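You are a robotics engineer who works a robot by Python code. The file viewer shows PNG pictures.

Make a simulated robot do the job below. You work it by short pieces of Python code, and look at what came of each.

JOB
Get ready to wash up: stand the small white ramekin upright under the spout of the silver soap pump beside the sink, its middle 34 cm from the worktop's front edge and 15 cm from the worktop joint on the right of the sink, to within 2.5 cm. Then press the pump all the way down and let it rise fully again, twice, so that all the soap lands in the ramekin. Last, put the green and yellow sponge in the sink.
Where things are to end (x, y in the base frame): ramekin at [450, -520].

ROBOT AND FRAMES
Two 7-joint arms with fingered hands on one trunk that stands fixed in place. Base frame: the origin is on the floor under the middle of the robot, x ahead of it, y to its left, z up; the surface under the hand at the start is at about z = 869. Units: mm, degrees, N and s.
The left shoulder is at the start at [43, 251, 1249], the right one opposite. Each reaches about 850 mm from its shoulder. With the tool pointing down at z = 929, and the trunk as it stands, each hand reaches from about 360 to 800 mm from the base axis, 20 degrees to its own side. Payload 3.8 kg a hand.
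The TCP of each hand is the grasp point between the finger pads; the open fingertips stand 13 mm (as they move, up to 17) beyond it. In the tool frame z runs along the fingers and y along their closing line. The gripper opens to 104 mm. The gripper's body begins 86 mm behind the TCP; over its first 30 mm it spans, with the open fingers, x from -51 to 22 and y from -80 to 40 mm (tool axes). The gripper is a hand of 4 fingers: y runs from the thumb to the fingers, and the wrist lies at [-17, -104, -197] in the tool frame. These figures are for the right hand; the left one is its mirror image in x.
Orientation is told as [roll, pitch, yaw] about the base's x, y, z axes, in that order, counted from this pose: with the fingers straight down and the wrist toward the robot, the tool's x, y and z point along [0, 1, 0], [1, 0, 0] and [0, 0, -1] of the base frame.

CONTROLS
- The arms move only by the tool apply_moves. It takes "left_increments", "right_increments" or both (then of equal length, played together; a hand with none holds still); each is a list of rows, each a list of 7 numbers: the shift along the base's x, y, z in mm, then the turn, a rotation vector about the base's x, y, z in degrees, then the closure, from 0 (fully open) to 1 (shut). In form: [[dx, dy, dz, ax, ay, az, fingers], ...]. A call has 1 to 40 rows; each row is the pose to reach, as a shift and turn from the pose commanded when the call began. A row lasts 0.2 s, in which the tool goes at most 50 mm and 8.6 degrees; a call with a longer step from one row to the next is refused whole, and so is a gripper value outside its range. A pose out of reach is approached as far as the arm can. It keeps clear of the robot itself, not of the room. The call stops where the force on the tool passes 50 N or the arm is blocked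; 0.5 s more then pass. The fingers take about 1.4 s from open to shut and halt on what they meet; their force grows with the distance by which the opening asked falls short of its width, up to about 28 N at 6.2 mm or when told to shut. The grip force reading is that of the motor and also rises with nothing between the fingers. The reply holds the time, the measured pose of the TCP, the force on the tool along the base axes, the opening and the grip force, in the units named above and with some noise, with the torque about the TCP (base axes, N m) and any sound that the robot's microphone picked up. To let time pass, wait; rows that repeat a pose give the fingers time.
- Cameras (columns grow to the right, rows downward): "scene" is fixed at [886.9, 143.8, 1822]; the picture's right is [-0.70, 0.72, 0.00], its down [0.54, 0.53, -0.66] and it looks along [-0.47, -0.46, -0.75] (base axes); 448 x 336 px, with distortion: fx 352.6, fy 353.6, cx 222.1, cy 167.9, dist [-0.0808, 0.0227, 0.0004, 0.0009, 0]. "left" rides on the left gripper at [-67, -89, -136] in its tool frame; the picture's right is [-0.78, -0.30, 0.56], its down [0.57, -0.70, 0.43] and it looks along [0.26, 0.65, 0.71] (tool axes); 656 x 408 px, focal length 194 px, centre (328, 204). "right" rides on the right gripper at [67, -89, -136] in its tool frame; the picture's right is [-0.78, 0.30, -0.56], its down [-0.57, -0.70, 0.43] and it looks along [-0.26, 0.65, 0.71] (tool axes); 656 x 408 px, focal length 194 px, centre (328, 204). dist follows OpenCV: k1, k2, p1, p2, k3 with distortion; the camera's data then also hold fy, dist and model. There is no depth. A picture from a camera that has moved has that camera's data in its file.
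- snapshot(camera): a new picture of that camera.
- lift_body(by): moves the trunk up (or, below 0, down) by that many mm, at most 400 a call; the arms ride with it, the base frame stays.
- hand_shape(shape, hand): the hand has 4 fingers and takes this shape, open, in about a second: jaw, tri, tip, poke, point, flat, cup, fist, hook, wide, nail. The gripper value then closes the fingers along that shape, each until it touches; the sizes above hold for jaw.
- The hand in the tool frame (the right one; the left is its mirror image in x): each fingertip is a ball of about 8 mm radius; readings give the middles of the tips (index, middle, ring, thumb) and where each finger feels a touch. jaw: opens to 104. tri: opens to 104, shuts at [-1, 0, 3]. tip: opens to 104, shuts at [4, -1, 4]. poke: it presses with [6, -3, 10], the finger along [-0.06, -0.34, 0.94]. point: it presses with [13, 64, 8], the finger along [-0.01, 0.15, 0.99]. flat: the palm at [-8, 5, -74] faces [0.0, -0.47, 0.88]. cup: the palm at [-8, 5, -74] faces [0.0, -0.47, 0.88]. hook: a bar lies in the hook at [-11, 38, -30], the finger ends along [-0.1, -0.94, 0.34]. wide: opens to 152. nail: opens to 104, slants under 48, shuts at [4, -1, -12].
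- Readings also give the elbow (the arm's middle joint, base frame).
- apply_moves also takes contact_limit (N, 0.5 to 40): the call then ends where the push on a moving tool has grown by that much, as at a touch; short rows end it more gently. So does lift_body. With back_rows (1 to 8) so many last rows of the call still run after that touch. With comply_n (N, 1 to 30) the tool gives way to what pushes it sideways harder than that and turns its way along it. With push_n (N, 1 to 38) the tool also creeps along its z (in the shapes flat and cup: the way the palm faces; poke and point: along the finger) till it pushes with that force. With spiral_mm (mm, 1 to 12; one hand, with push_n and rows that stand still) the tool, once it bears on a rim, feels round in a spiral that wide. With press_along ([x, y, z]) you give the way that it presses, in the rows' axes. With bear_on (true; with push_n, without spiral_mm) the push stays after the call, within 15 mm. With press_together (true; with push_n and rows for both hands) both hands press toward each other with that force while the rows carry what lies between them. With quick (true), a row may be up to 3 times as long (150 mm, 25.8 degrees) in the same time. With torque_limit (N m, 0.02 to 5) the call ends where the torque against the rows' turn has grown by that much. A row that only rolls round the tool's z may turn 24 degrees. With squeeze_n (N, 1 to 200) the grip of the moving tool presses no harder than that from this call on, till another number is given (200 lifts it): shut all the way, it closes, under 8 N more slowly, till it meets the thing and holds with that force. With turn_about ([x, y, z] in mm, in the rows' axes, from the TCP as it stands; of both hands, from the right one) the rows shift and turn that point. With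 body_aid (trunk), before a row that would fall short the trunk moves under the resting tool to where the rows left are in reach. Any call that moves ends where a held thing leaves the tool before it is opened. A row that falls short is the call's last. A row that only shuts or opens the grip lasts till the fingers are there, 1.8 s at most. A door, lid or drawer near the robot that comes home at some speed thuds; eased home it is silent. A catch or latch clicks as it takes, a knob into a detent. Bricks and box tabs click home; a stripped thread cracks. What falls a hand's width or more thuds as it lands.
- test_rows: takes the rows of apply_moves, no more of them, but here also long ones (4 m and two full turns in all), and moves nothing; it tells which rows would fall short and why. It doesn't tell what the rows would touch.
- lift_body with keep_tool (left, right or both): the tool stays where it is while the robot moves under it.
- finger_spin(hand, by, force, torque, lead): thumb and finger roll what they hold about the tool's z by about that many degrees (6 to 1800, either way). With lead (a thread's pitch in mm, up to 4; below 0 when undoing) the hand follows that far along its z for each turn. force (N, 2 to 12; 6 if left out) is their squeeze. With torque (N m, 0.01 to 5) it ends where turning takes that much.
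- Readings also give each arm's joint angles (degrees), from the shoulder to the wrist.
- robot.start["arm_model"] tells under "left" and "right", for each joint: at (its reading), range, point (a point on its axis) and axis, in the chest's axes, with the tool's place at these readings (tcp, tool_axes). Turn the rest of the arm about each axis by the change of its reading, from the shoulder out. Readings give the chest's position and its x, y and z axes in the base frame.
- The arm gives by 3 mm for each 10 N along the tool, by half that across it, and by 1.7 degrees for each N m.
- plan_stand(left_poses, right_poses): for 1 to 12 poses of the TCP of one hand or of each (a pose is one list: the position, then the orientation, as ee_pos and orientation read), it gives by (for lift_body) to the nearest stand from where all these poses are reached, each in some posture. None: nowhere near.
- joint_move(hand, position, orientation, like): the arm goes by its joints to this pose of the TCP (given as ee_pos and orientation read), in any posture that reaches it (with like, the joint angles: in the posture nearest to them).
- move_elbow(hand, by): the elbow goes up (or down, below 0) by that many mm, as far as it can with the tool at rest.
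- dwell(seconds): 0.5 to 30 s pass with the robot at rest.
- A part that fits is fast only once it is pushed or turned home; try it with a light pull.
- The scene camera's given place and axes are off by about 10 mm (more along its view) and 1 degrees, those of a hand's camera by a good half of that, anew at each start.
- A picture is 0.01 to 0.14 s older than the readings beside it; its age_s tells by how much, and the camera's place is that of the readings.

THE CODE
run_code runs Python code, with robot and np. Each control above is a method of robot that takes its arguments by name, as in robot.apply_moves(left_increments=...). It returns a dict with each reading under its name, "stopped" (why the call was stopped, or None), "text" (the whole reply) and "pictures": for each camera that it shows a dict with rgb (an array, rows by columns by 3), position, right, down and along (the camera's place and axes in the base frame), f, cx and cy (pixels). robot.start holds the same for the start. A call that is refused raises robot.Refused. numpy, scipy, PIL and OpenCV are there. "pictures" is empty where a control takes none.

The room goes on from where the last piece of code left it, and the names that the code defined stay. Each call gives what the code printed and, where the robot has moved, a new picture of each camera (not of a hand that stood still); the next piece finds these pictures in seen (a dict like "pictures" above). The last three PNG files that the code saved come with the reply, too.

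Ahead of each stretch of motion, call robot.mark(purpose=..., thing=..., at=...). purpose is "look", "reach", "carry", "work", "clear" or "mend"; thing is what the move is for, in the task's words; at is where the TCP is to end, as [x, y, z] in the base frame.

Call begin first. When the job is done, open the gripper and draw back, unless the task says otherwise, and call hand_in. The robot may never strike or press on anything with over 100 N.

Request:
begin()

```text
The code runs in /workdir/runs/start0.
time: 0.0
left_ee_pos: [497.5, -21.6, 1244.2]
left_orientation: [0.0, 0.0, 0.0]
left_wrist_force: [-0.5, 0.5, -0.5]
left_wrist_torque: [0.0, 0.02, -0.01]
left_gripper_width: 103.5
left_grip_force: 0.0
left_shape: jaw
left_fingertips: [[-11.8, 59.1, 3.7], [10.7, 59.4, 4.3], [34.8, 60.0, 0.5], [-0.2, -60.1, 1.1]]
left_joint angles: [97.0, 4.1, -58.2, 92.8, 53.8, -115.5, 70.5]
left_elbow: [363.8, 250.4, 1284.2]
right_ee_pos: [397.5, -447.3, 1335.5]
right_orientation: [-0.1, 0.1, 0.1]
right_wrist_force: [0.1, 0.0, 0.4]
right_wrist_torque: [0.03, 0.0, 0.0]
right_gripper_width: 103.9
right_grip_force: 0.1
right_shape: jaw
right_fingertips: [[12.1, 59.2, 3.0], [-11.7, 60.0, 4.1], [-34.9, 59.3, 0.7], [-0.1, -59.8, 1.3]]
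right_joint angles: [96.9, 71.6, -33.7, 103.3, -95.0, 115.4, -154.6]
right_elbow: [159.8, -551.2, 1280.5]
trunk travel left (down, up): [-400.0, 356.0]
chest position: [26.3, -2.0, 1249.7]
chest axes: [[0.9978, 0.0003, -0.0656], [-0.0002, 1.0, 0.0016], [0.0656, -0.0015, 0.9978]]
at 0 s; pictures: scene, right, left
```

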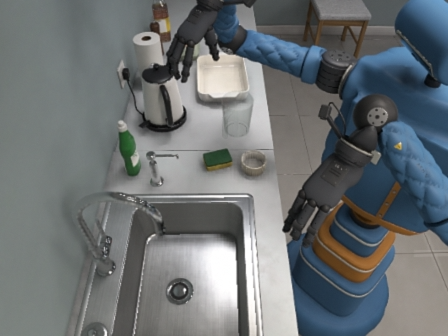

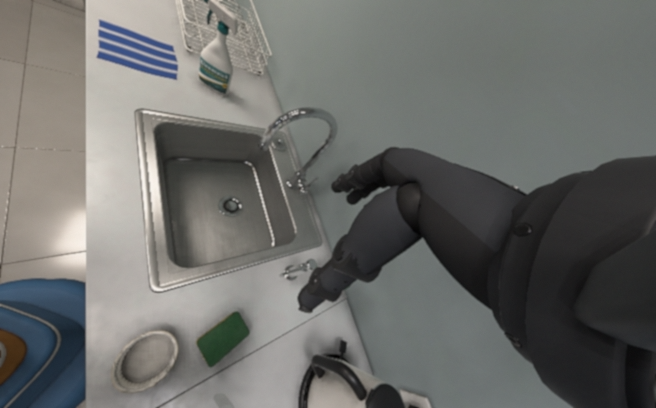

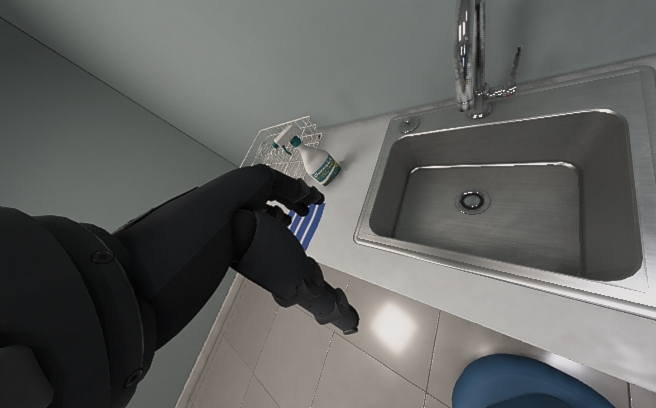

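```python
import cv2, json
from PIL import Image
S=robot.start
print(S.keys())
for k,p in S['pictures'].items():
    print(k,{a:(b if a!='rgb' else b.shape) for a,b in p.items()})
print(S['arm_model'])
def up(p,name,box=None,s=3):
    im=Image.fromarray(np.asarray(p['rgb']).astype(np.uint8))
    if box: im=im.crop(box)
    im=im.resize((im.width*s,im.height*s),Image.BICUBIC); im.save(name)
up(S['pictures']['scene'],'a.png',s=3)
up(S['pictures']['scene'],'b.png',(100,100,290,220),s=7)
up(S['pictures']['right'],'c.png',(90,220,400,408),s=4)
```

```text
dict_keys(['stopped', 'text', 'time', 'left_ee_pos', 'left_orientation', 'left_wrist_force', 'left_wrist_torque', 'left_gripper_width', 'left_grip_force', 'left_shape', 'left_fingertips', 'left_joint angles', 'left_elbow', 'right_ee_pos', 'right_orientation', 'right_wrist_force', 'right_wrist_torque', 'right_gripper_width', 'right_grip_force', 'right_shape', 'right_fingertips', 'right_joint angles', 'right_elbow', 'trunk travel left (down, up)', 'chest position', 'chest axes', 'pictures', 'arm_model'])
scene {'position': array([ 886.9,  143.8, 1822. ]), 'right': array([-0.6988,  0.7153,  0.    ]), 'down': array([ 0.538 ,  0.5255, -0.6591]), 'along': array([-0.4715, -0.4605, -0.7521]), 'f': 352.6, 'cx': 222.1, 'cy': 167.9, 'fy': 353.6, 'dist': array([-0.0808,  0.0227,  0.0004,  0.0009,  0.    ]), 'model': 'radial', 'age_s': 0.037, 'rgb': (336, 448, 3)}
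right {'position': array([ 309.3, -380.6, 1472.8]), 'right': array([ 0.2972, -0.7763,  0.5559]), 'down': array([-0.7018, -0.5724, -0.4243]), 'along': array([ 0.6475, -0.264 , -0.7148]), 'f': 194.2, 'cx': 328.0, 'cy': 204.0, 'age_s': 0.038, 'rgb': (408, 656, 3)}
left {'position': array([ 409. ,  -89.4, 1379.5]), 'right': array([-0.2955, -0.7753, -0.5582]), 'down': array([-0.7032,  0.5719, -0.4222]), 'along': array([ 0.6467,  0.2678, -0.7142]), 'f': 194.2, 'cx': 328.0, 'cy': 204.0, 'age_s': 0.037, 'rgb': (408, 656, 3)}
{'left': {'at': [96.98, 4.09, -58.23, 92.76, 53.78, -115.53, 70.5], 'range': [[-66.0, 170.0], [-23.0, 147.0], [-147.0, 147.0], [2.0, 144.0], [-164.0, 164.0], [-115.0, 115.0], [-172.0, 172.0]], 'point': [[16.2, 183.6, 0.4], [16.2, 252.6, 0.3], [111.9, 259.5, 12.3], [335.1, 250.6, 56.0], [359.3, 170.6, 110.4], [348.5, -1.4, 216.6], [384.5, -1.4, 175.0]], 'axis': [[-0.0001, -1.0, 0.0015], [-0.1246, 0.0015, 0.9922], [-0.9897, -0.0715, -0.1241], [0.1431, -0.5265, -0.8381], [0.0532, 0.8496, -0.5247], [-0.7127, -0.3357, -0.6159], [-0.6541, 0.0009, 0.7564]], 'slides': [False, False, False, False, False, False, False], 'tcp': [466.0, -18.4, 27.5], 'tool_axes': [[-0.001, 1.0, -0.002], [0.9977, 0.0011, 0.0672], [0.0672, -0.0019, -0.9977]]}, 'right': {'at': [96.91, 71.61, -33.69, 103.28, -95.04, 115.38, -154.61], 'range': [[-66.0, 170.0], [-23.0, 147.0], [-147.0, 147.0], [2.0, 144.0], [-164.0, 164.0], [-115.0, 115.0], [-172.0, 172.0]], 'point': [[16.2, -179.7, 1.0], [16.2, -248.7, 1.1], [46.4, -340.5, 5.0], [129.5, -549.4, 40.4], [173.4, -538.4, 129.3], [241.5, -459.6, 302.7], [277.5, -459.7, 261.2]], 'axis': [[-0.0001, -1.0, 0.0015], [0.1233, -0.0015, -0.9924], [0.313, -0.9489, 0.0404], [-0.8519, -0.2617, 0.4535], [0.3367, 0.3896, 0.8572], [-0.3246, 0.9026, -0.2827], [0.6543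, -0.0016, -0.7562]], 'slides': [False, False, False, False, False, False, False], 'tcp': [359.0, -443.2, 113.7], 'tool_axes': [[-0.0003, 1.0, -0.0024], [0.9977, 0.0005, 0.0675], [0.0675, -0.0023, -0.9977]]}}
at 0 s; pictures: a.png, b.png, c.png
```

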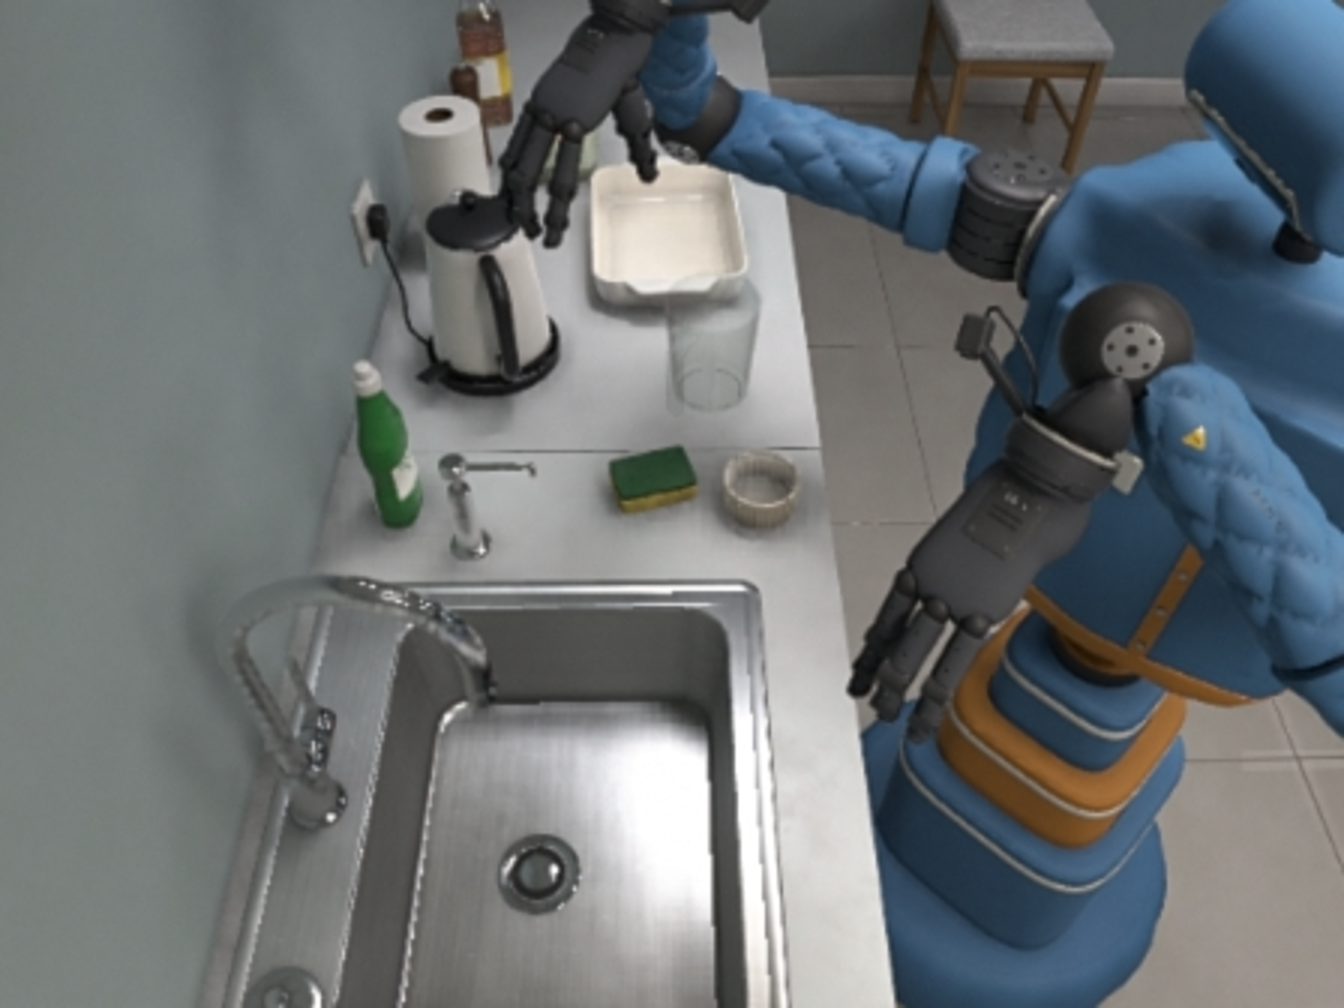

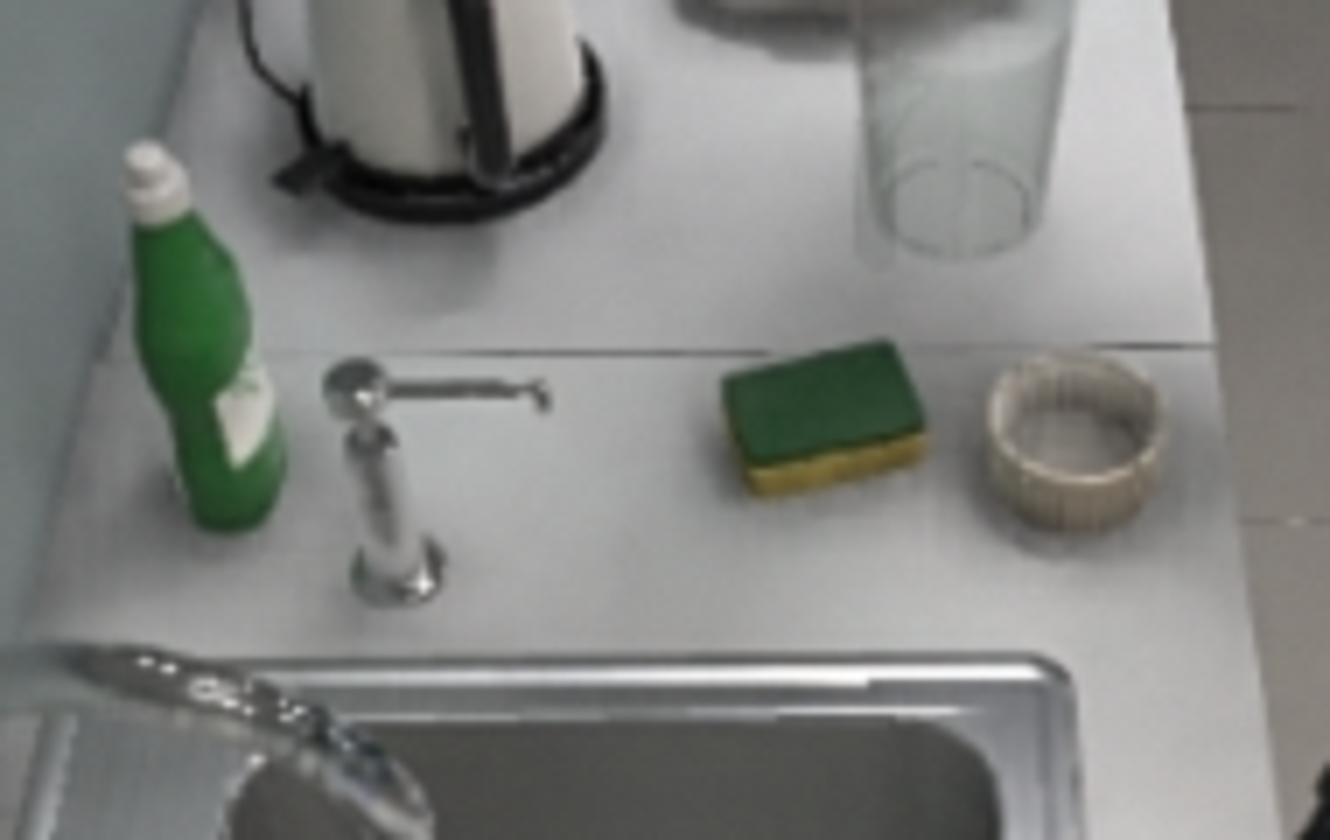

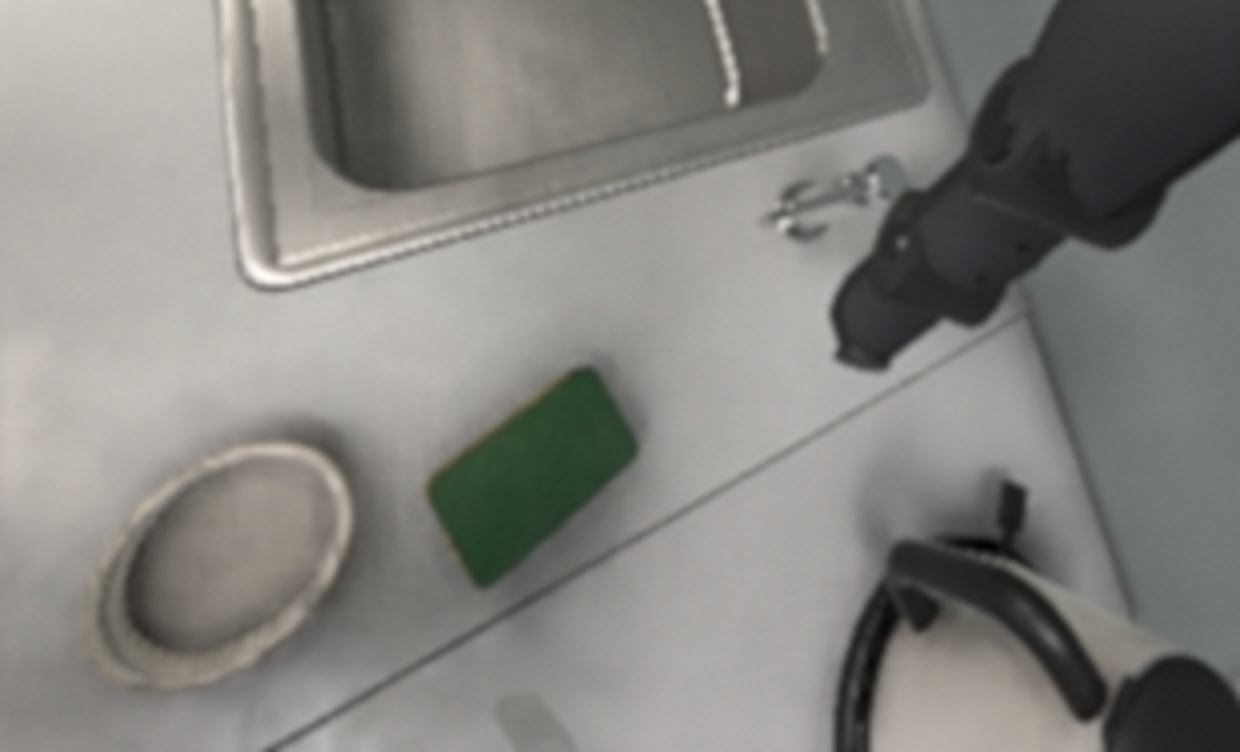

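```python
def ray(p,u,v):
    if 'dist' in p:
        K=np.array([[p['f'],0,p['cx']],[0,p['fy'],p['cy']],[0,0,1]])
        x,y=cv2.undistortPoints(np.array([[[u,v]]],float),K,np.array(p['dist'],float))[0,0]
    else:
        x,y=(u-p['cx'])/p['f'],(v-p['cy'])/p['f']
    d=x*np.array(p['right'])+y*np.array(p['down'])+np.array(p['along'])
    return np.array(p['position'],float),d/np.linalg.norm(d)
def onz(p,u,v,z):
    o,d=ray(p,u,v); return o+d*(z-o[2])/d[2]
def proj(p,X):
    X=np.atleast_2d(np.array(X,float))-p['position']
    c=np.c_[X@p['right'],X@p['down'],X@p['along']]
    x,y=c[:,0]/c[:,2],c[:,1]/c[:,2]
    if 'dist' in p:
        k1,k2,p1,p2,k3=p['dist']; r2=x*x+y*y; f=1+k1*r2+k2*r2*r2
        x,y=x*f+2*p1*x*y+p2*(r2+2*x*x),y*f+p1*(r2+2*y*y)+2*p2*x*y
    return np.c_[x*p['f']+p['cx'],y*p.get('fy',p['f'])+p['cy']]
def tri(*obs):
    A=np.zeros((3,3));b=np.zeros(3);R=[]
    for p,u,v in obs:
        o,d=ray(p,u,v);M=np.eye(3)-np.outer(d,d);A+=M;b+=M@o;R.append((M,o))
    X=np.linalg.solve(A,b)
    return X.round(1),[round(float(np.linalg.norm(M@(X-o))),1) for M,o in R]
sc=S['pictures']['scene'];rc=S['pictures']['right'];lc=S['pictures']['left']
B=lambda x,y:(100+(x+.5)/7-.5,100+(y+.5)/7-.5)
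C=lambda x,y:(90+(x+.5)/4-.5,220+(y+.5)/4-.5)
pairs={'sp1':((722,378),(640,449)),'sp2':((889,340),(483,590)),'sp3':((927,428),(425,488)),'sp4':((752,467),(591,362)),
'ram':((1075,415),(221,566)),'pumpbase':((398,570),(802,212)),'pumphead':((355,385),(884,180)),'spout':((543,400),(770,221)),'sinkcorner':((1062,662),(250,280))}
for k,(a,b) in pairs.items():
    print(k,tri((sc,*B(*a)),(rc,*C(*b))), onz(sc,*B(*a),869).round(),onz(rc,*C(*b),869).round())
print('joint',[onz(sc,*B(*a),869).round() for a in [(1213,346),(480,352)]],[onz(rc,*C(*a),869).round() for a in [(270,748),(1025,317)]])
print('front',[onz(sc,*a,869).round() for a in [(273.3,150),(297.5,335),(256,26)]],[onz(rc,*a,869).round() for a in [(86,10),(86,200),(86,400)]])
```

```text
sp1 (array([ 330.6, -514.7,  925.8]), [14.8, 14.8]) [ 289. -541.  869.] [ 342. -543.  869.]
sp2 (array([ 252.1, -475.5,  920.8]), [15.7, 15.7]) [ 207. -497.  869.] [ 257. -498.  869.]
sp3 (array([ 278.4, -424.7,  912.7]), [16.2, 16.2]) [ 239. -438.  869.] [ 287. -442.  869.]
sp4 (array([ 358. , -466.2,  918.2]), [15.5, 15.5]) [ 322. -484.  869.] [ 372. -488.  869.]
ram (array([ 229.8, -368.1,  924. ]), [14.6, 14.6]) [ 178. -389.  869.] [ 233. -379.  869.]
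pumpbase (array([ 506. , -557.2,  892.6]), [12.0, 12.0]) [ 493. -561.  869.] [ 521. -576.  869.]
pumphead (array([ 504.7, -557.6, 1022.7]), [10.4, 10.4]) [ 430. -678.  869.] [ 580. -632.  869.]
spout (array([ 448.7, -500.6, 1013.1]), [14.1, 14.1]) [ 366. -597.  869.] [ 503. -555.  869.]
sinkcorner (array([ 327.3, -290.5,  887.3]), [16.3, 16.3]) [ 305. -287.  869.] [ 339. -300.  869.]
joint [array([  88., -369.,  869.]), array([ 367., -648.,  869.])] [array([ 182., -446.,  869.]), array([ 539., -807.,  869.])]
front [array([  91., -364.,  869.]), array([562.,  98., 869.]), array([ -607., -1047.,   869.])] [array([910., 402., 869.]), array([435., -72., 869.]), array([ 167., -339.,  869.])]
at 0 s; pictures: none, as the robot has not moved
```

```python
def avg(cam,n=6):
    ps=[robot.snapshot(camera=cam)['pictures'][cam] for i in range(n)]
    p=dict(ps[-1]); p['rgb']=np.mean([q['rgb'].astype(float) for q in ps],0).round().astype(np.uint8)
    for k in ['position','right','down','along']: p[k]=np.mean([q[k] for q in ps],0)
    return p
sc=avg('scene');rc=avg('right');lc=avg('left')
def grid(p,name,box,s,step=10,pts=None,gam=1.0):
    x0,y0,x1,y1=box
    a=(255*(np.asarray(p['rgb'])/255.)**gam).astype(np.uint8)
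    im=np.array(Image.fromarray(a).crop(box).resize(((x1-x0)*s,(y1-y0)*s),Image.BICUBIC))
    for x in range((x0//step+1)*step,x1,step):
        X=int((x-x0+.5)*s); cv2.line(im,(X,0),(X,8),(255,255,0),1); cv2.putText(im,str(x),(X-12,20),0,.4,(255,255,0),1)
    for y in range((y0//step+1)*step,y1,step):
        Y=int((y-y0+.5)*s); cv2.line(im,(0,Y),(8,Y),(255,255,0),1); cv2.putText(im,str(y),(10,Y+4),0,.4,(255,255,0),1)
    if pts is not None:
        for u,v in pts:
            cv2.circle(im,(int((u-x0+.5)*s),int((v-y0+.5)*s)),2,(255,0,0),-1)
    Image.fromarray(im).save(name)
from scipy.spatial.transform import Rotation as Rot
R0=np.array([[0,1,0],[1,0,0],[0,0,-1.]]).T
def Rtool(o): return Rot.from_euler('xyz',o,degrees=True).as_matrix()@R0
def tips(r,h): return np.array(r[h+'_ee_pos'])+np.array(r[h+'_fingertips'])@Rtool(r[h+'_orientation']).T
print(proj(sc,tips(S,'right')),proj(sc,tips(S,'left')))
grid(sc,'a.png',(150,0,250,100),10,pts=proj(sc,tips(S,'right')),gam=.6)
grid(sc,'b.png',(260,170,360,270),10,pts=proj(sc,tips(S,'left')),gam=.6)
grid(lc,'c.png',(220,0,656,330),3,20,pts=proj(lc,tips(S,'left')))
```

```text
[[174.7082167   78.64512039]
 [168.13032035  75.22483304]
 [162.14626037  70.18237486]
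 [206.87821952  56.72925124]] [[276.30007726 226.62256333]
 [285.44383104 233.99512329]
 [295.80262    241.00934248]
 [316.9283601  193.51834096]]
at 0 s; pictures: a.png, b.png, c.png
```

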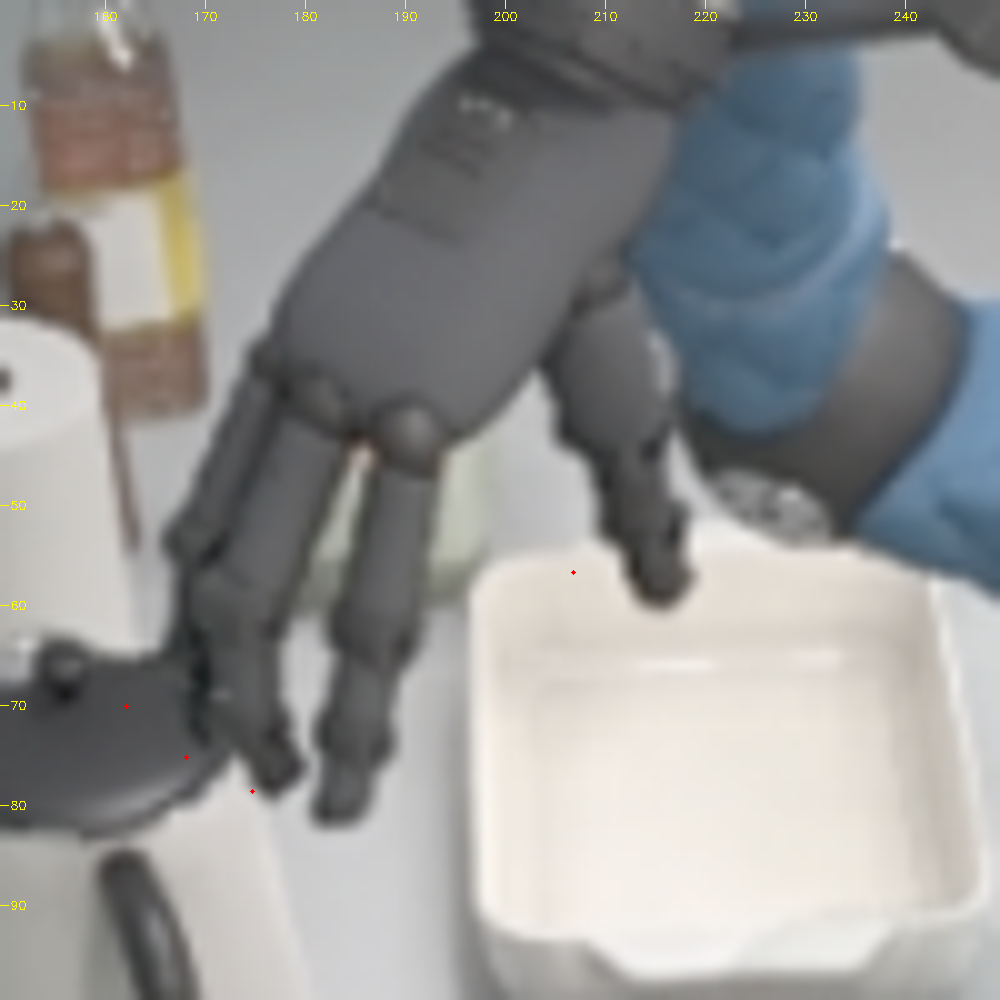

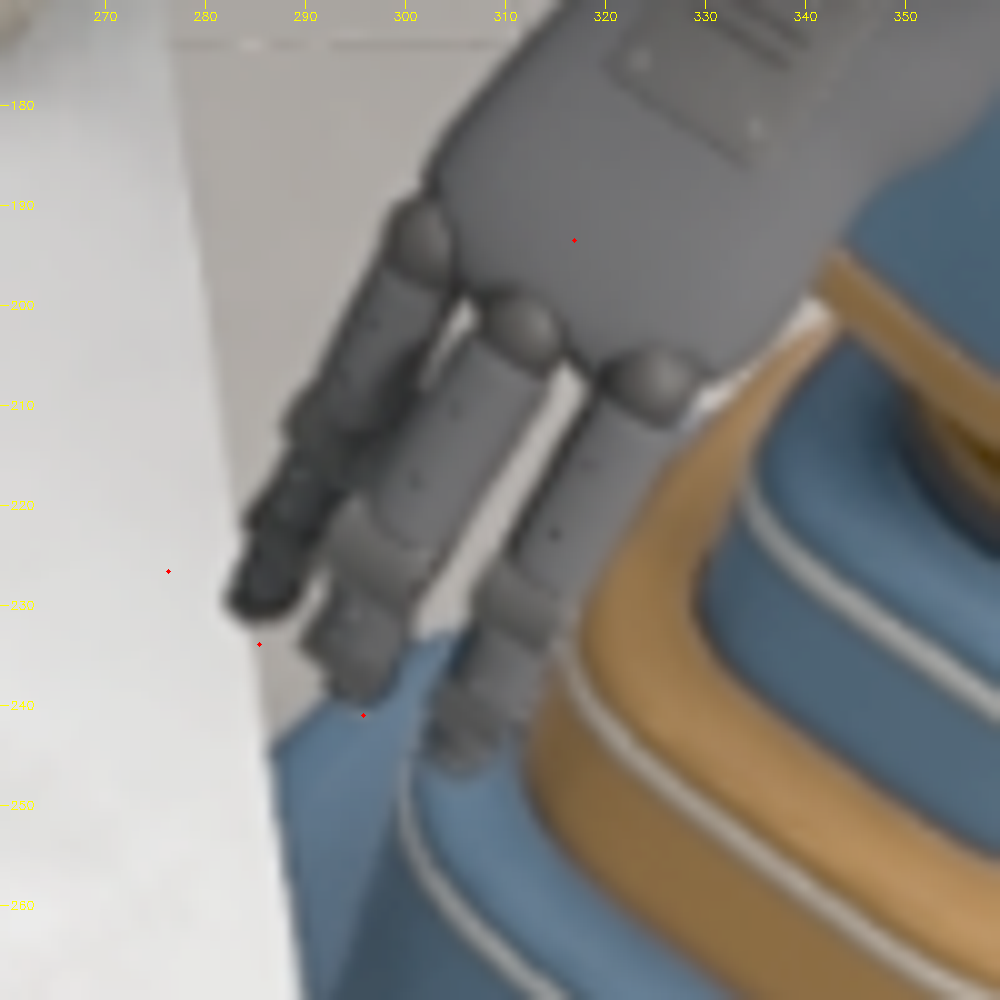

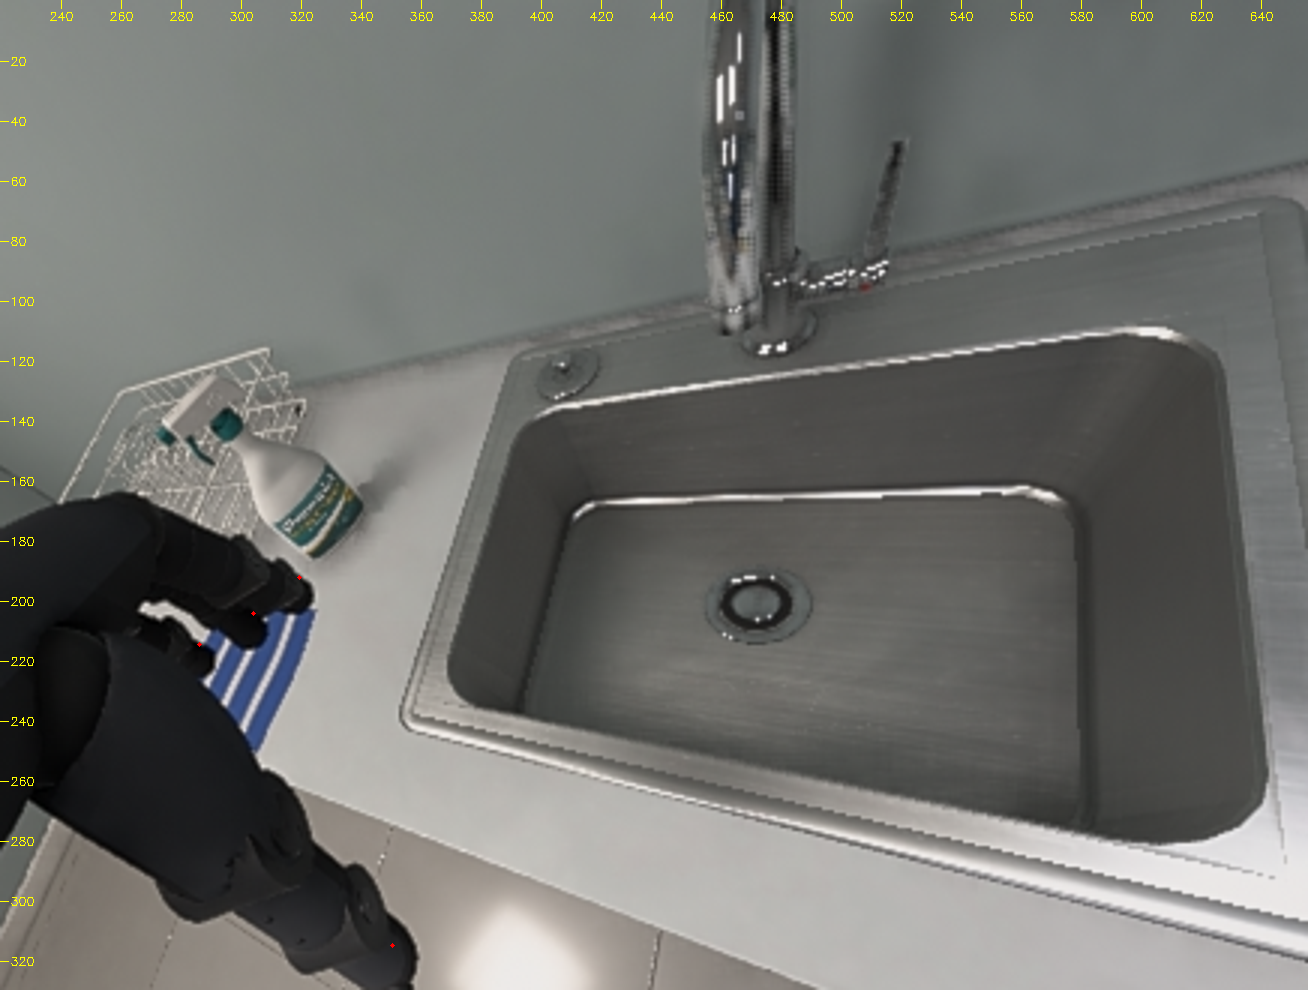

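```python
grid(rc,'a.png',(100,90,360,300),5,10,pts=proj(rc,tips(S,'right')))
grid(sc,'b.png',(60,170,300,336),5,10)
grid(sc,'c.png',(130,135,280,200),9,10)
```

```text
at 0 s; pictures: a.png, b.png, c.png
```

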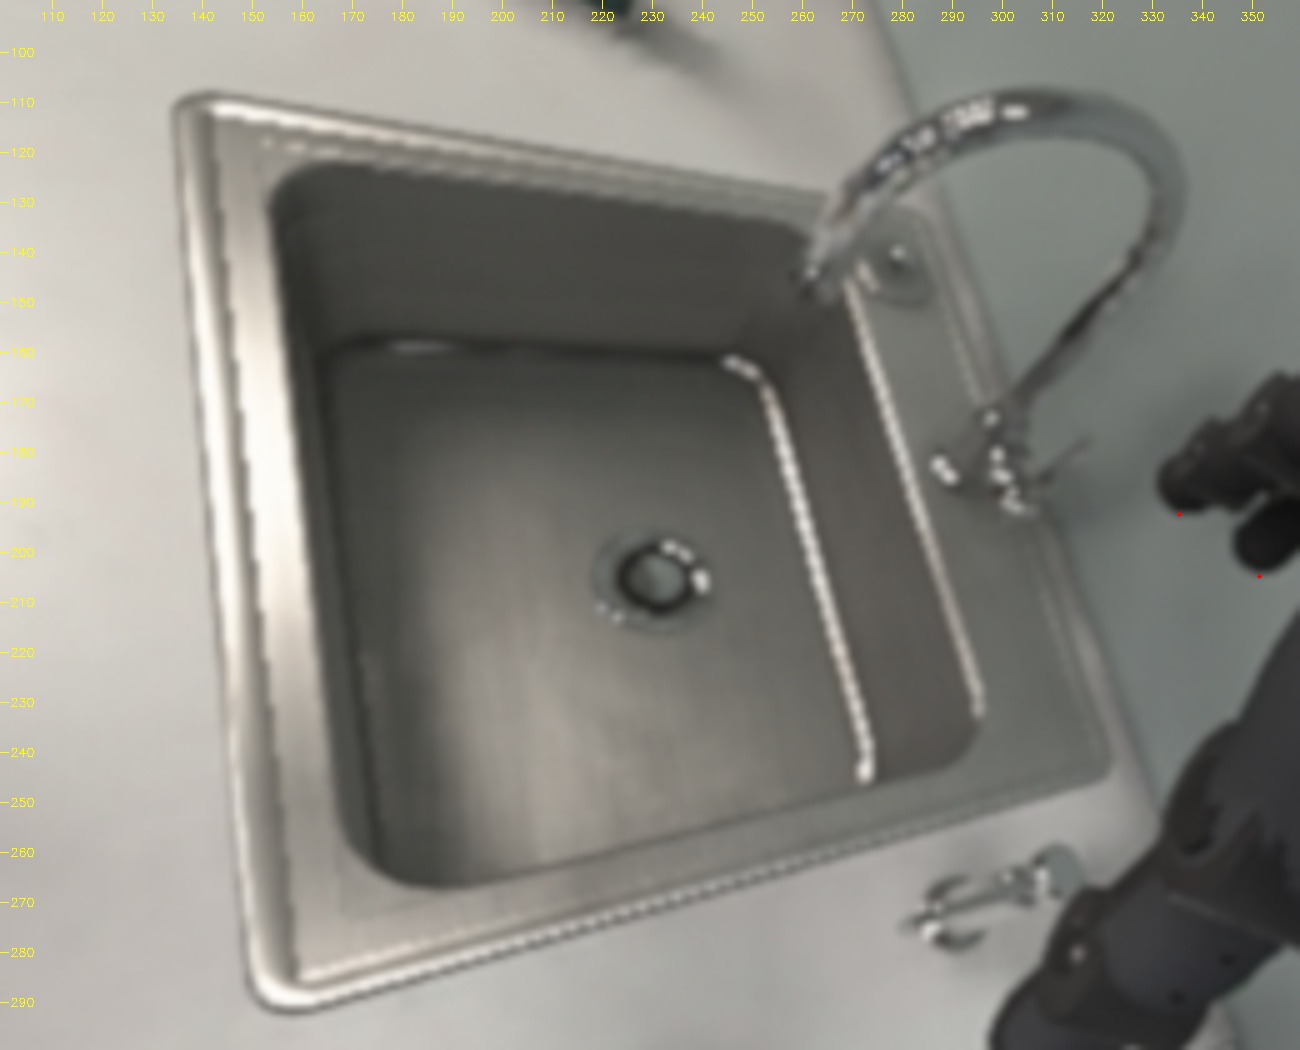

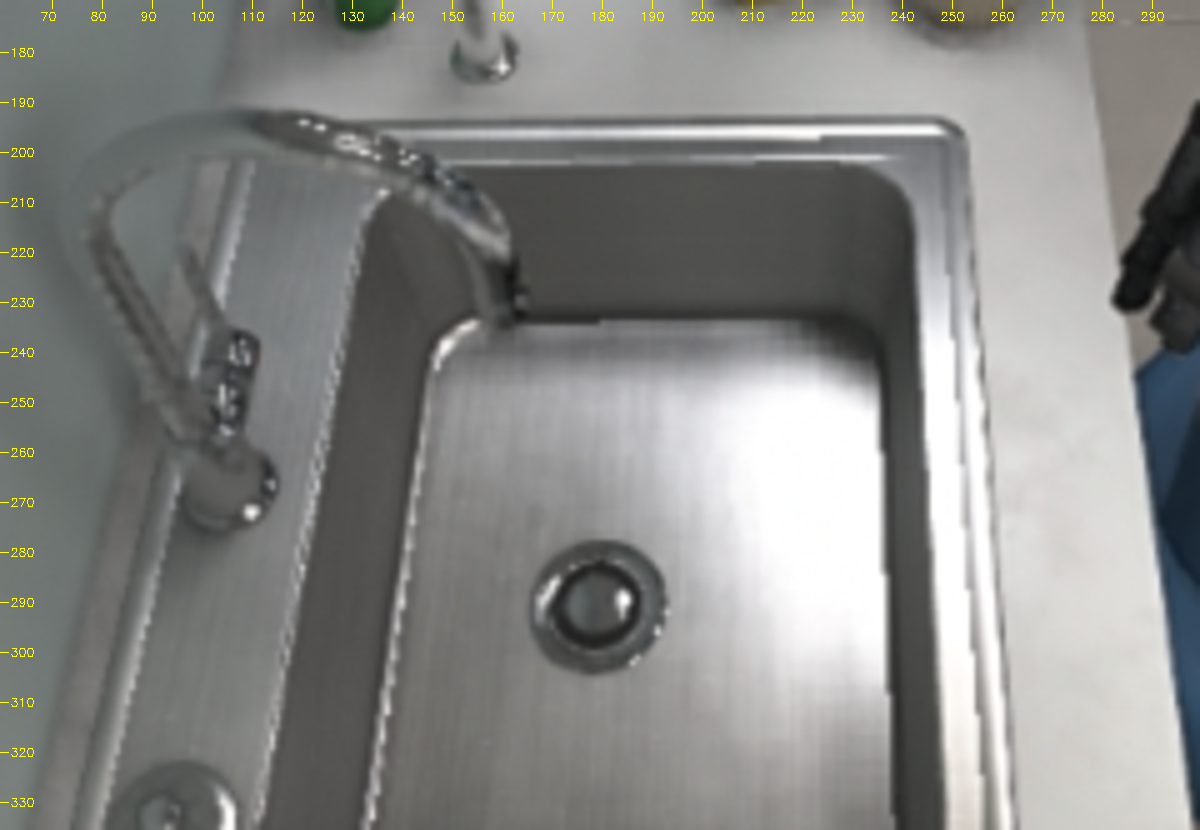

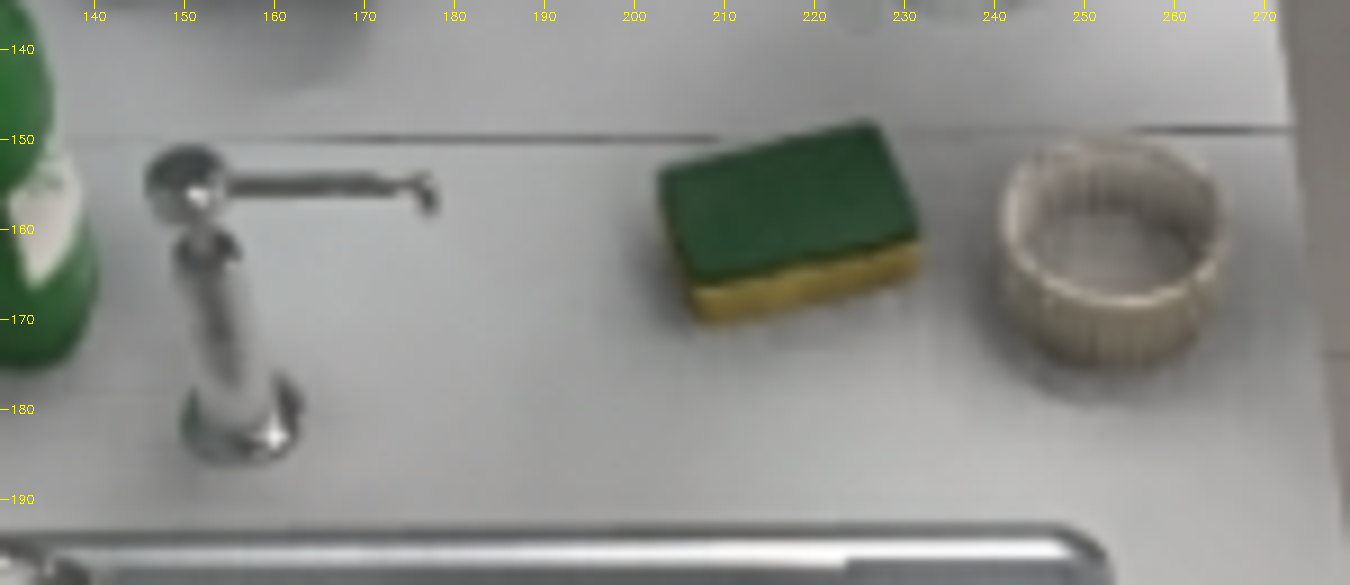

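```python
grid(rc,'a.png',(100,295,260,408),8,10)
grid(rc,'b.png',(260,235,360,320),11,10,pts=proj(rc,tips(S,'right')),gam=.7)
grid(sc,'c.png',(200,80,290,185),10,10)
```

```text
at 0 s; pictures: a.png, b.png, c.png
```

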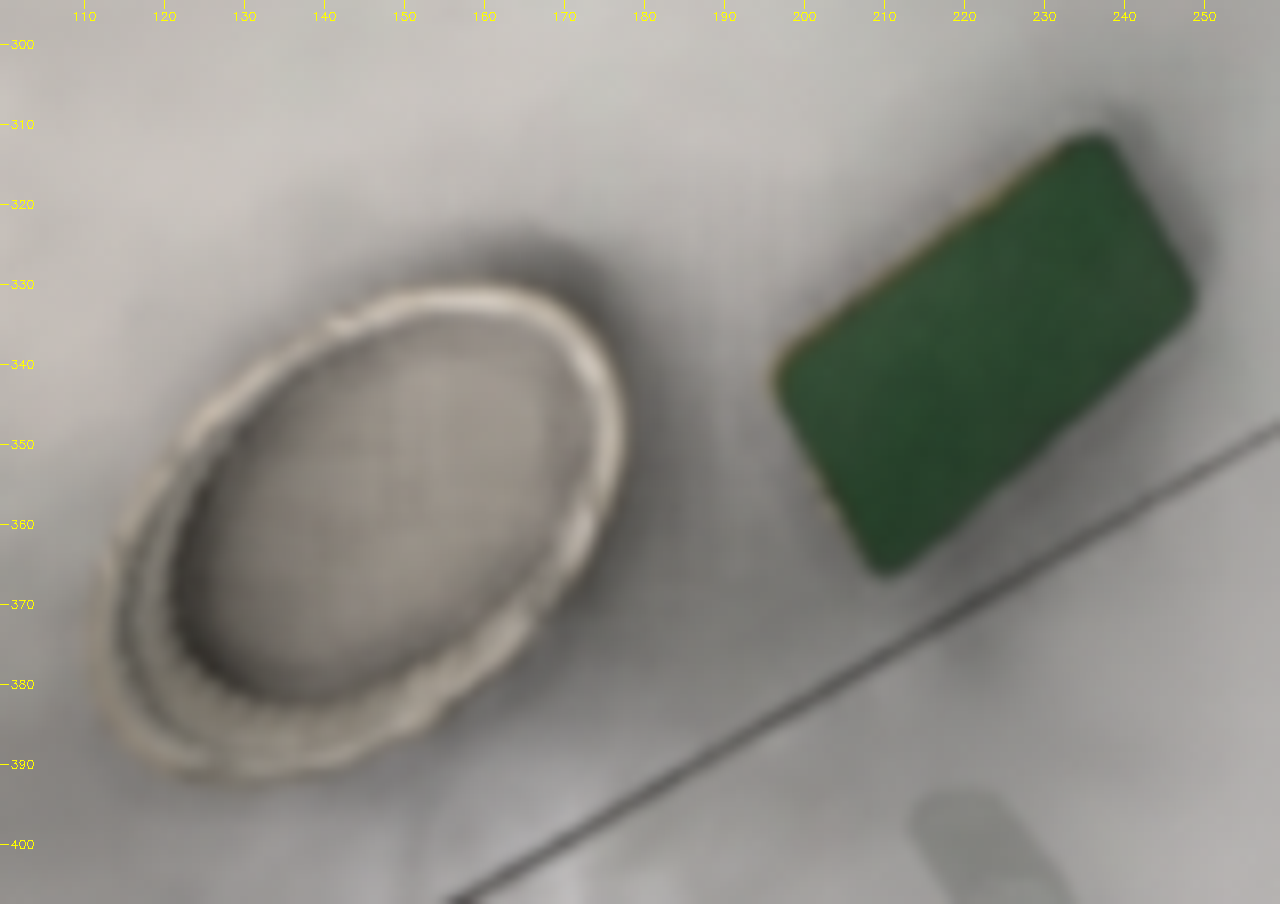

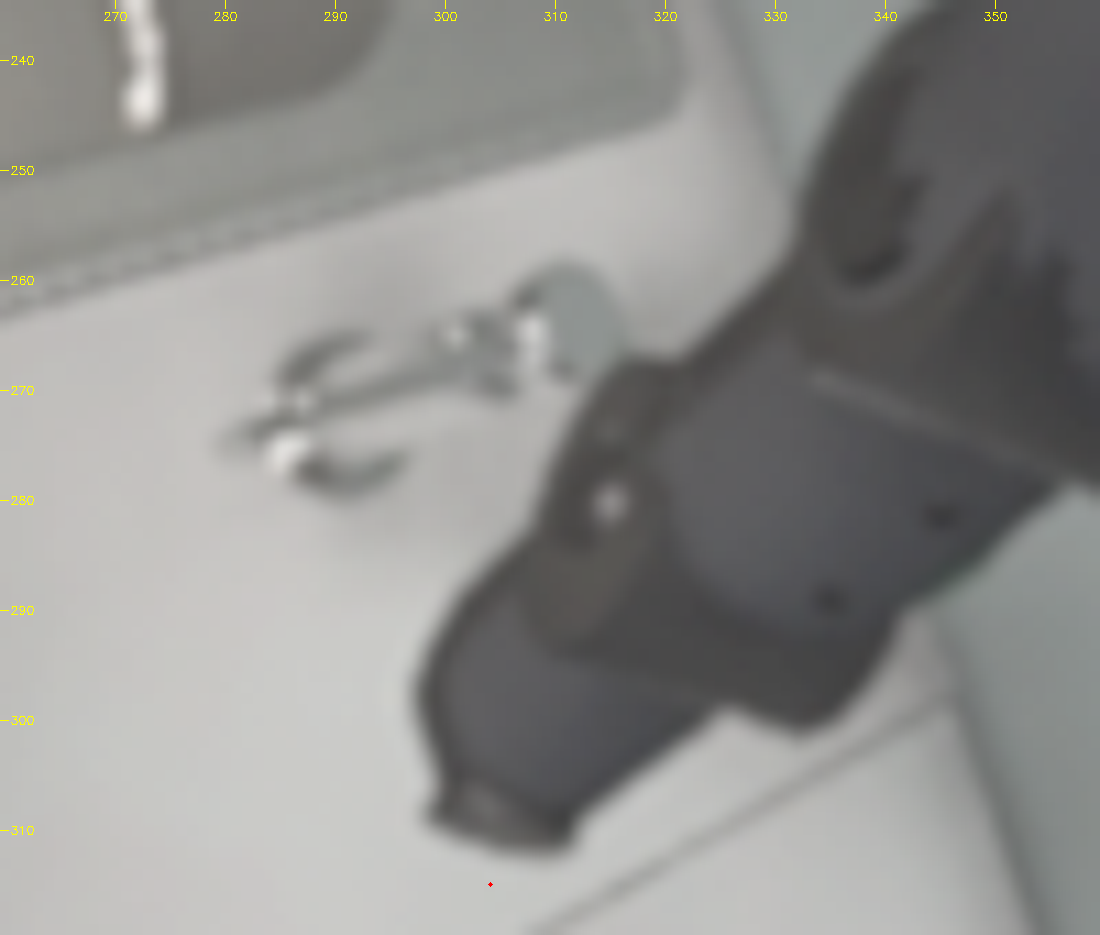

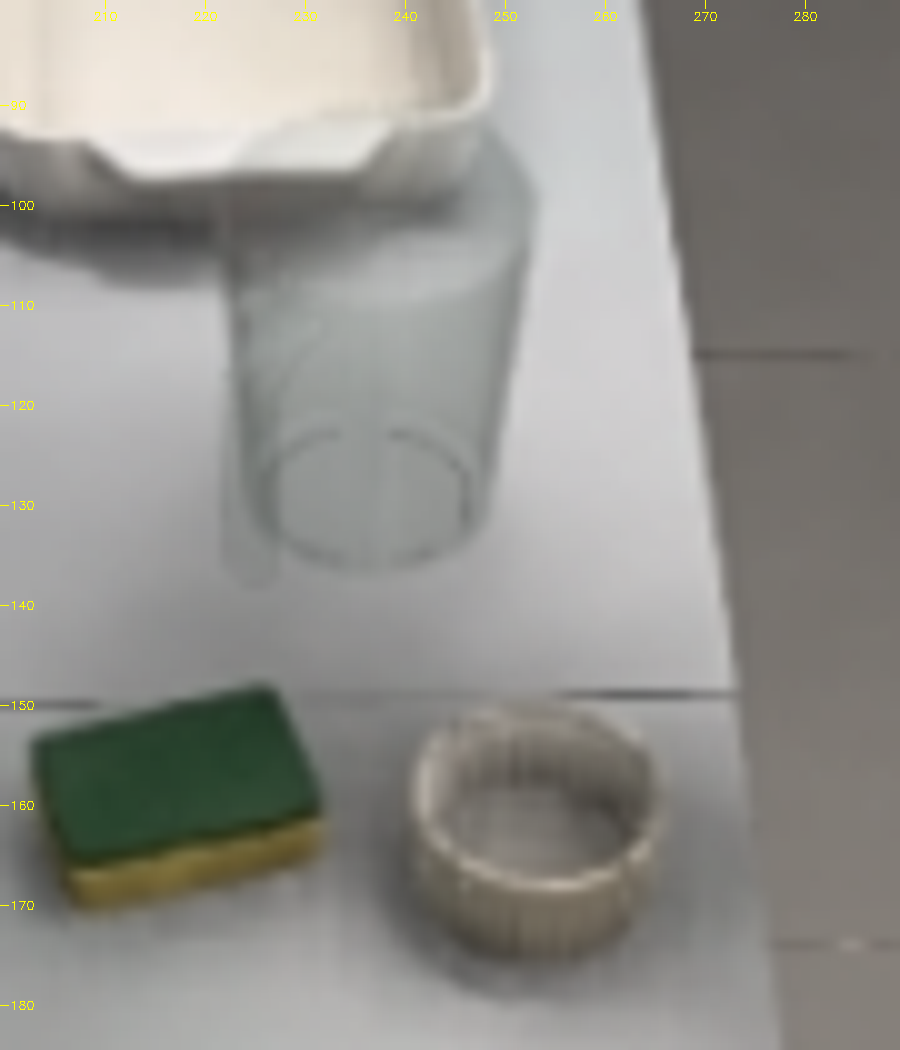

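```python
from scipy.optimize import least_squares
def corr(p,e):
    # e: shift (cam axes, mm), rotvec (cam axes, deg)
    Rm=np.array([p['right'],p['down'],p['along']],float).T
    U,_,Vt=np.linalg.svd(Rm);Rm=U@Vt
    q=dict(p); q['position']=np.array(p['position'])+Rm@e[:3]
    Rn=Rm@Rot.from_rotvec(e[3:6],degrees=True).as_matrix()
    q['right'],q['down'],q['along']=Rn.T
    return q
views={'s':(sc,'s'),'r':(rc,'r'),'l':(lc,'l')}
P={ # name: obs
'sp1':{'s':(202.3,153.3),'r':(250,331.5)},
'sp2':{'s':(226.8,147.5),'r':(209.5,368)},
'sp3':{'s':(232,161),'r':(195.5,341)},
'sp4':{'s':(206.5,166.3),'r':(237,309.5)},
'drain':{'s':(179,290.5),'r':(230.8,205.6),'l':(471.7,201)},
'pbase':{'s':(156.5,180.5),'r':(291.5,272.3)},
'phead':{'s':(150.3,154.5),'r':(311.3,264)},
'spout':{'s':(177.2,157.5),'r':(281,274.5)},
'plug':{'s':(92,331.5),'r':(279,141),'l':(407,122.5)},
'lever':{'s':(96.5,220),'r':(317,177.5),'l':(519,47)},
'tapend':{'s':(160.5,232),'r':(262.5,147),'l':(464,108)},
'cFR':{'s':(253,192.7),'r':(150,294.5)},
'cFL':{'r':(133.5,107),'l':(351.5,242)},
}
known=[('s',tips(S,'right')[0],(183.3,79.2),.8),('s',tips(S,'right')[1],(177,75.8),.8),('s',tips(S,'right')[3],(215.3,57),.8),
('s',tips(S,'left')[0],(285.8,228),.8),('s',tips(S,'left')[1],(295.3,236),.8),('s',tips(S,'left')[2],(305.5,243),.8),
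('r',tips(S,'right')[0],(336.5,186),2.5),('r',tips(S,'right')[1],(352.5,197.5),2.5),('r',tips(S,'right')[3],(307,303),5),
('l',tips(S,'left')[0],(317.5,196.5),2.5),('l',tips(S,'left')[1],(302.5,209),2.5),('l',tips(S,'left')[3],(347,319),5)]
rim={'s':[(241.6,159),(253,150.8),(264.6,159),(254,168),(245,165.3),(262,165),(245,152.7),(261.5,153)],
     'r':[(158,332),(172,338),(175.5,348),(171.5,361),(163,374.5),(150,384.5),(131,390),(119,387),(112.7,375),(115,361.5),(126,346),(142,335)]}
front={'s':[(273.3,149),(266,99),(277.5,184),(286.7,244),(298,335)],'r':[(86,10),(86,200),(86,400)],'l':[(350,275),(440,310),(490,329)]}
joint={'s':[(272,149),(258,149),(208,150),(170,150)],'r':[(157,407),(220,371.7),(259,348.3),(345,298.3),(310,318)]}
def fit(P,known,rim,views,zs=869,verbose=True):
    names=list(P)
    X0=[tri(*[(views[v][0],*uv) for v,uv in P[n].items()])[0] for n in names]
    x0=np.r_[np.zeros(18),230,-368,915,42,45,0,0,zs,np.ravel(X0)]
    def unpack(x):
        E={'s':x[:6],'r':x[6:12],'l':x[12:18]}
        return E,{v:corr(p,E[c]) for v,(p,c) in views.items()},dict(zip(names,x[26:].reshape(-1,3)))
    def res(x):
        E,V,X=unpack(x);r=[]
        r+=list(E['s']/[7,7,12,.8,.8,.8])+list(E['r']/[4,4,6,.5,.5,.5])+list(E['l']/[4,4,6,.5,.5,.5])
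        for n in names:
            for v,uv in P[n].items(): r+=list((proj(V[v],X[n])[0]-uv)/(0.8 if v=='s' else 1.0))
        for v,Xk,uv,s in known: r+=list((proj(V[v],Xk)[0]-uv)/s)
        for v,L in rim.items():
            for uv in L:
                q=onz(V[v],*uv,x[20]); r.append((np.hypot(*(q[:2]-x[18:20]))-x[21])/1.8)
        a=np.radians(x[22]);t=np.array([np.cos(a),np.sin(a)]);n=np.array([np.sin(a),-np.cos(a)]);z=x[25]
        for v,L in front.items():
            for uv in L: r.append(((np.array([450,-520])-onz(V[v],*uv,z)[:2])@n-340-x[23])/2.5)
        for v,L in joint.items():
            for uv in L: r.append(((np.array([450,-520])-onz(V[v],*uv,z)[:2])@t-150-x[24])/2)
        r+=[x[23]/6,x[24]/6,(z-zs)/4,(X['pbase'][2]-z-4)/3,(X['cFR'][2]-z-1)/3,(X['cFL'][2]-z-1)/3]
        r+=list((X['pbase'][:2]-X['phead'][:2])/2)
        zz=[X['sp%d'%i][2] for i in range(1,5)]; r+=list((zz-np.mean(zz))/1)
        return np.array(r)
    o=least_squares(res,x0,loss='soft_l1')
    E,V,X=unpack(o.x)
    if verbose:
        print('cost',o.cost,len(o.fun),np.abs(o.fun).max())
        for k in E:print(k,E[k].round(2))
        print('ram,r,ang,dfront,djoint,z',o.x[18:26].round(1))
        for n in names:print(n,X[n].round(1))
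    return E,V,X,o
E,V,X,o=fit(P,known,rim,views)
print(o.fun.round(1))
```

```text
cost 14.332610768323278 154 1.6995490139420792
s [-8.45 -3.95  2.09 -0.15 -0.82 -0.14]
r [-0.84  6.8  -6.98 -0.07 -0.16 -0.34]
l [ 1.82 -3.24 -3.96  0.59  0.15 -0.05]
ram,r,ang,dfront,djoint,z [ 229.8 -381.6  914.9   41.5   45.2   -4.4   -2.9  870.6]
sp1 [ 329.4 -538.1  901. ]
sp2 [ 246.4 -495.2  900.9]
sp3 [ 277.3 -439.6  900.7]
sp4 [ 358.7 -483.5  900.8]
drain [ 679.  -290.1  700.8]
pbase [ 511.5 -578.8  874.4]
phead [ 511.5 -578.8 1004.9]
spout [ 452.4 -518.3  991.5]
plug [ 944.6 -288.6  893.3]
lever [ 771.7 -473.9 1024.6]
tapend [ 685.3 -293.7 1071.1]
cFR [ 316.8 -306.2  872.1]
cFL [692.3  71.3 871.7]
[-1.2 -0.6  0.2 -0.2 -1.  -0.2 -0.2  1.7 -1.2 -0.1 -0.3 -0.7  0.5 -0.8
 -0.7  1.2  0.3 -0.1 -0.1  0.6  0.   0.3  0.1  0.5  0.2  0.2 -0.  -0.8
 -0.2 -0.3  0.2 -0.2  0.1 -0.2 -0.  -0.2  0.4 -0.  -0.2  0.4 -0.2 -0.2
 -0.3 -0.1  0.   0.1  0.1  0.  -0.3 -0.1 -0.3  0.   1.   0.6  1.   0.2
  0.2 -1.  -0.1 -0.4  0.2  0.  -0.2  0.2 -0.2  0.4 -0.8 -0.2  0.4 -0.3
 -0.9  0.2 -0.4  0.1  0.2 -0.1  0.   0.2  0.  -0.1 -0.4 -0.2  0.1 -0.
  0.   0.2 -0.3 -0.4  0.1 -0.3  0.   0.2 -0.2  0.5 -0.1 -0.7 -0.1  0.2
 -0.  -0.1 -0.1 -0.1 -0.1 -0.9 -1.4 -0.1  0.3 -1.2  0.1  0.2 -0.2  0.1
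  0.2 -0.6  0.3  0.3  0.2  0.4  0.2  0.4  0.4  0.4  0.5  0.1 -0.4  1.
  0.2 -0.9 -0.7 -0.5 -0.1  0.3  0.2  0.2  0.6 -0.8  0.3  0.   0.9  0.1
 -0.6 -1.1 -0.7 -0.5  0.4 -0.1  0.2  0.   0.  -0.   0.1  0.1 -0.1 -0.1]
at 0 s; pictures: none, as the robot has not moved
```

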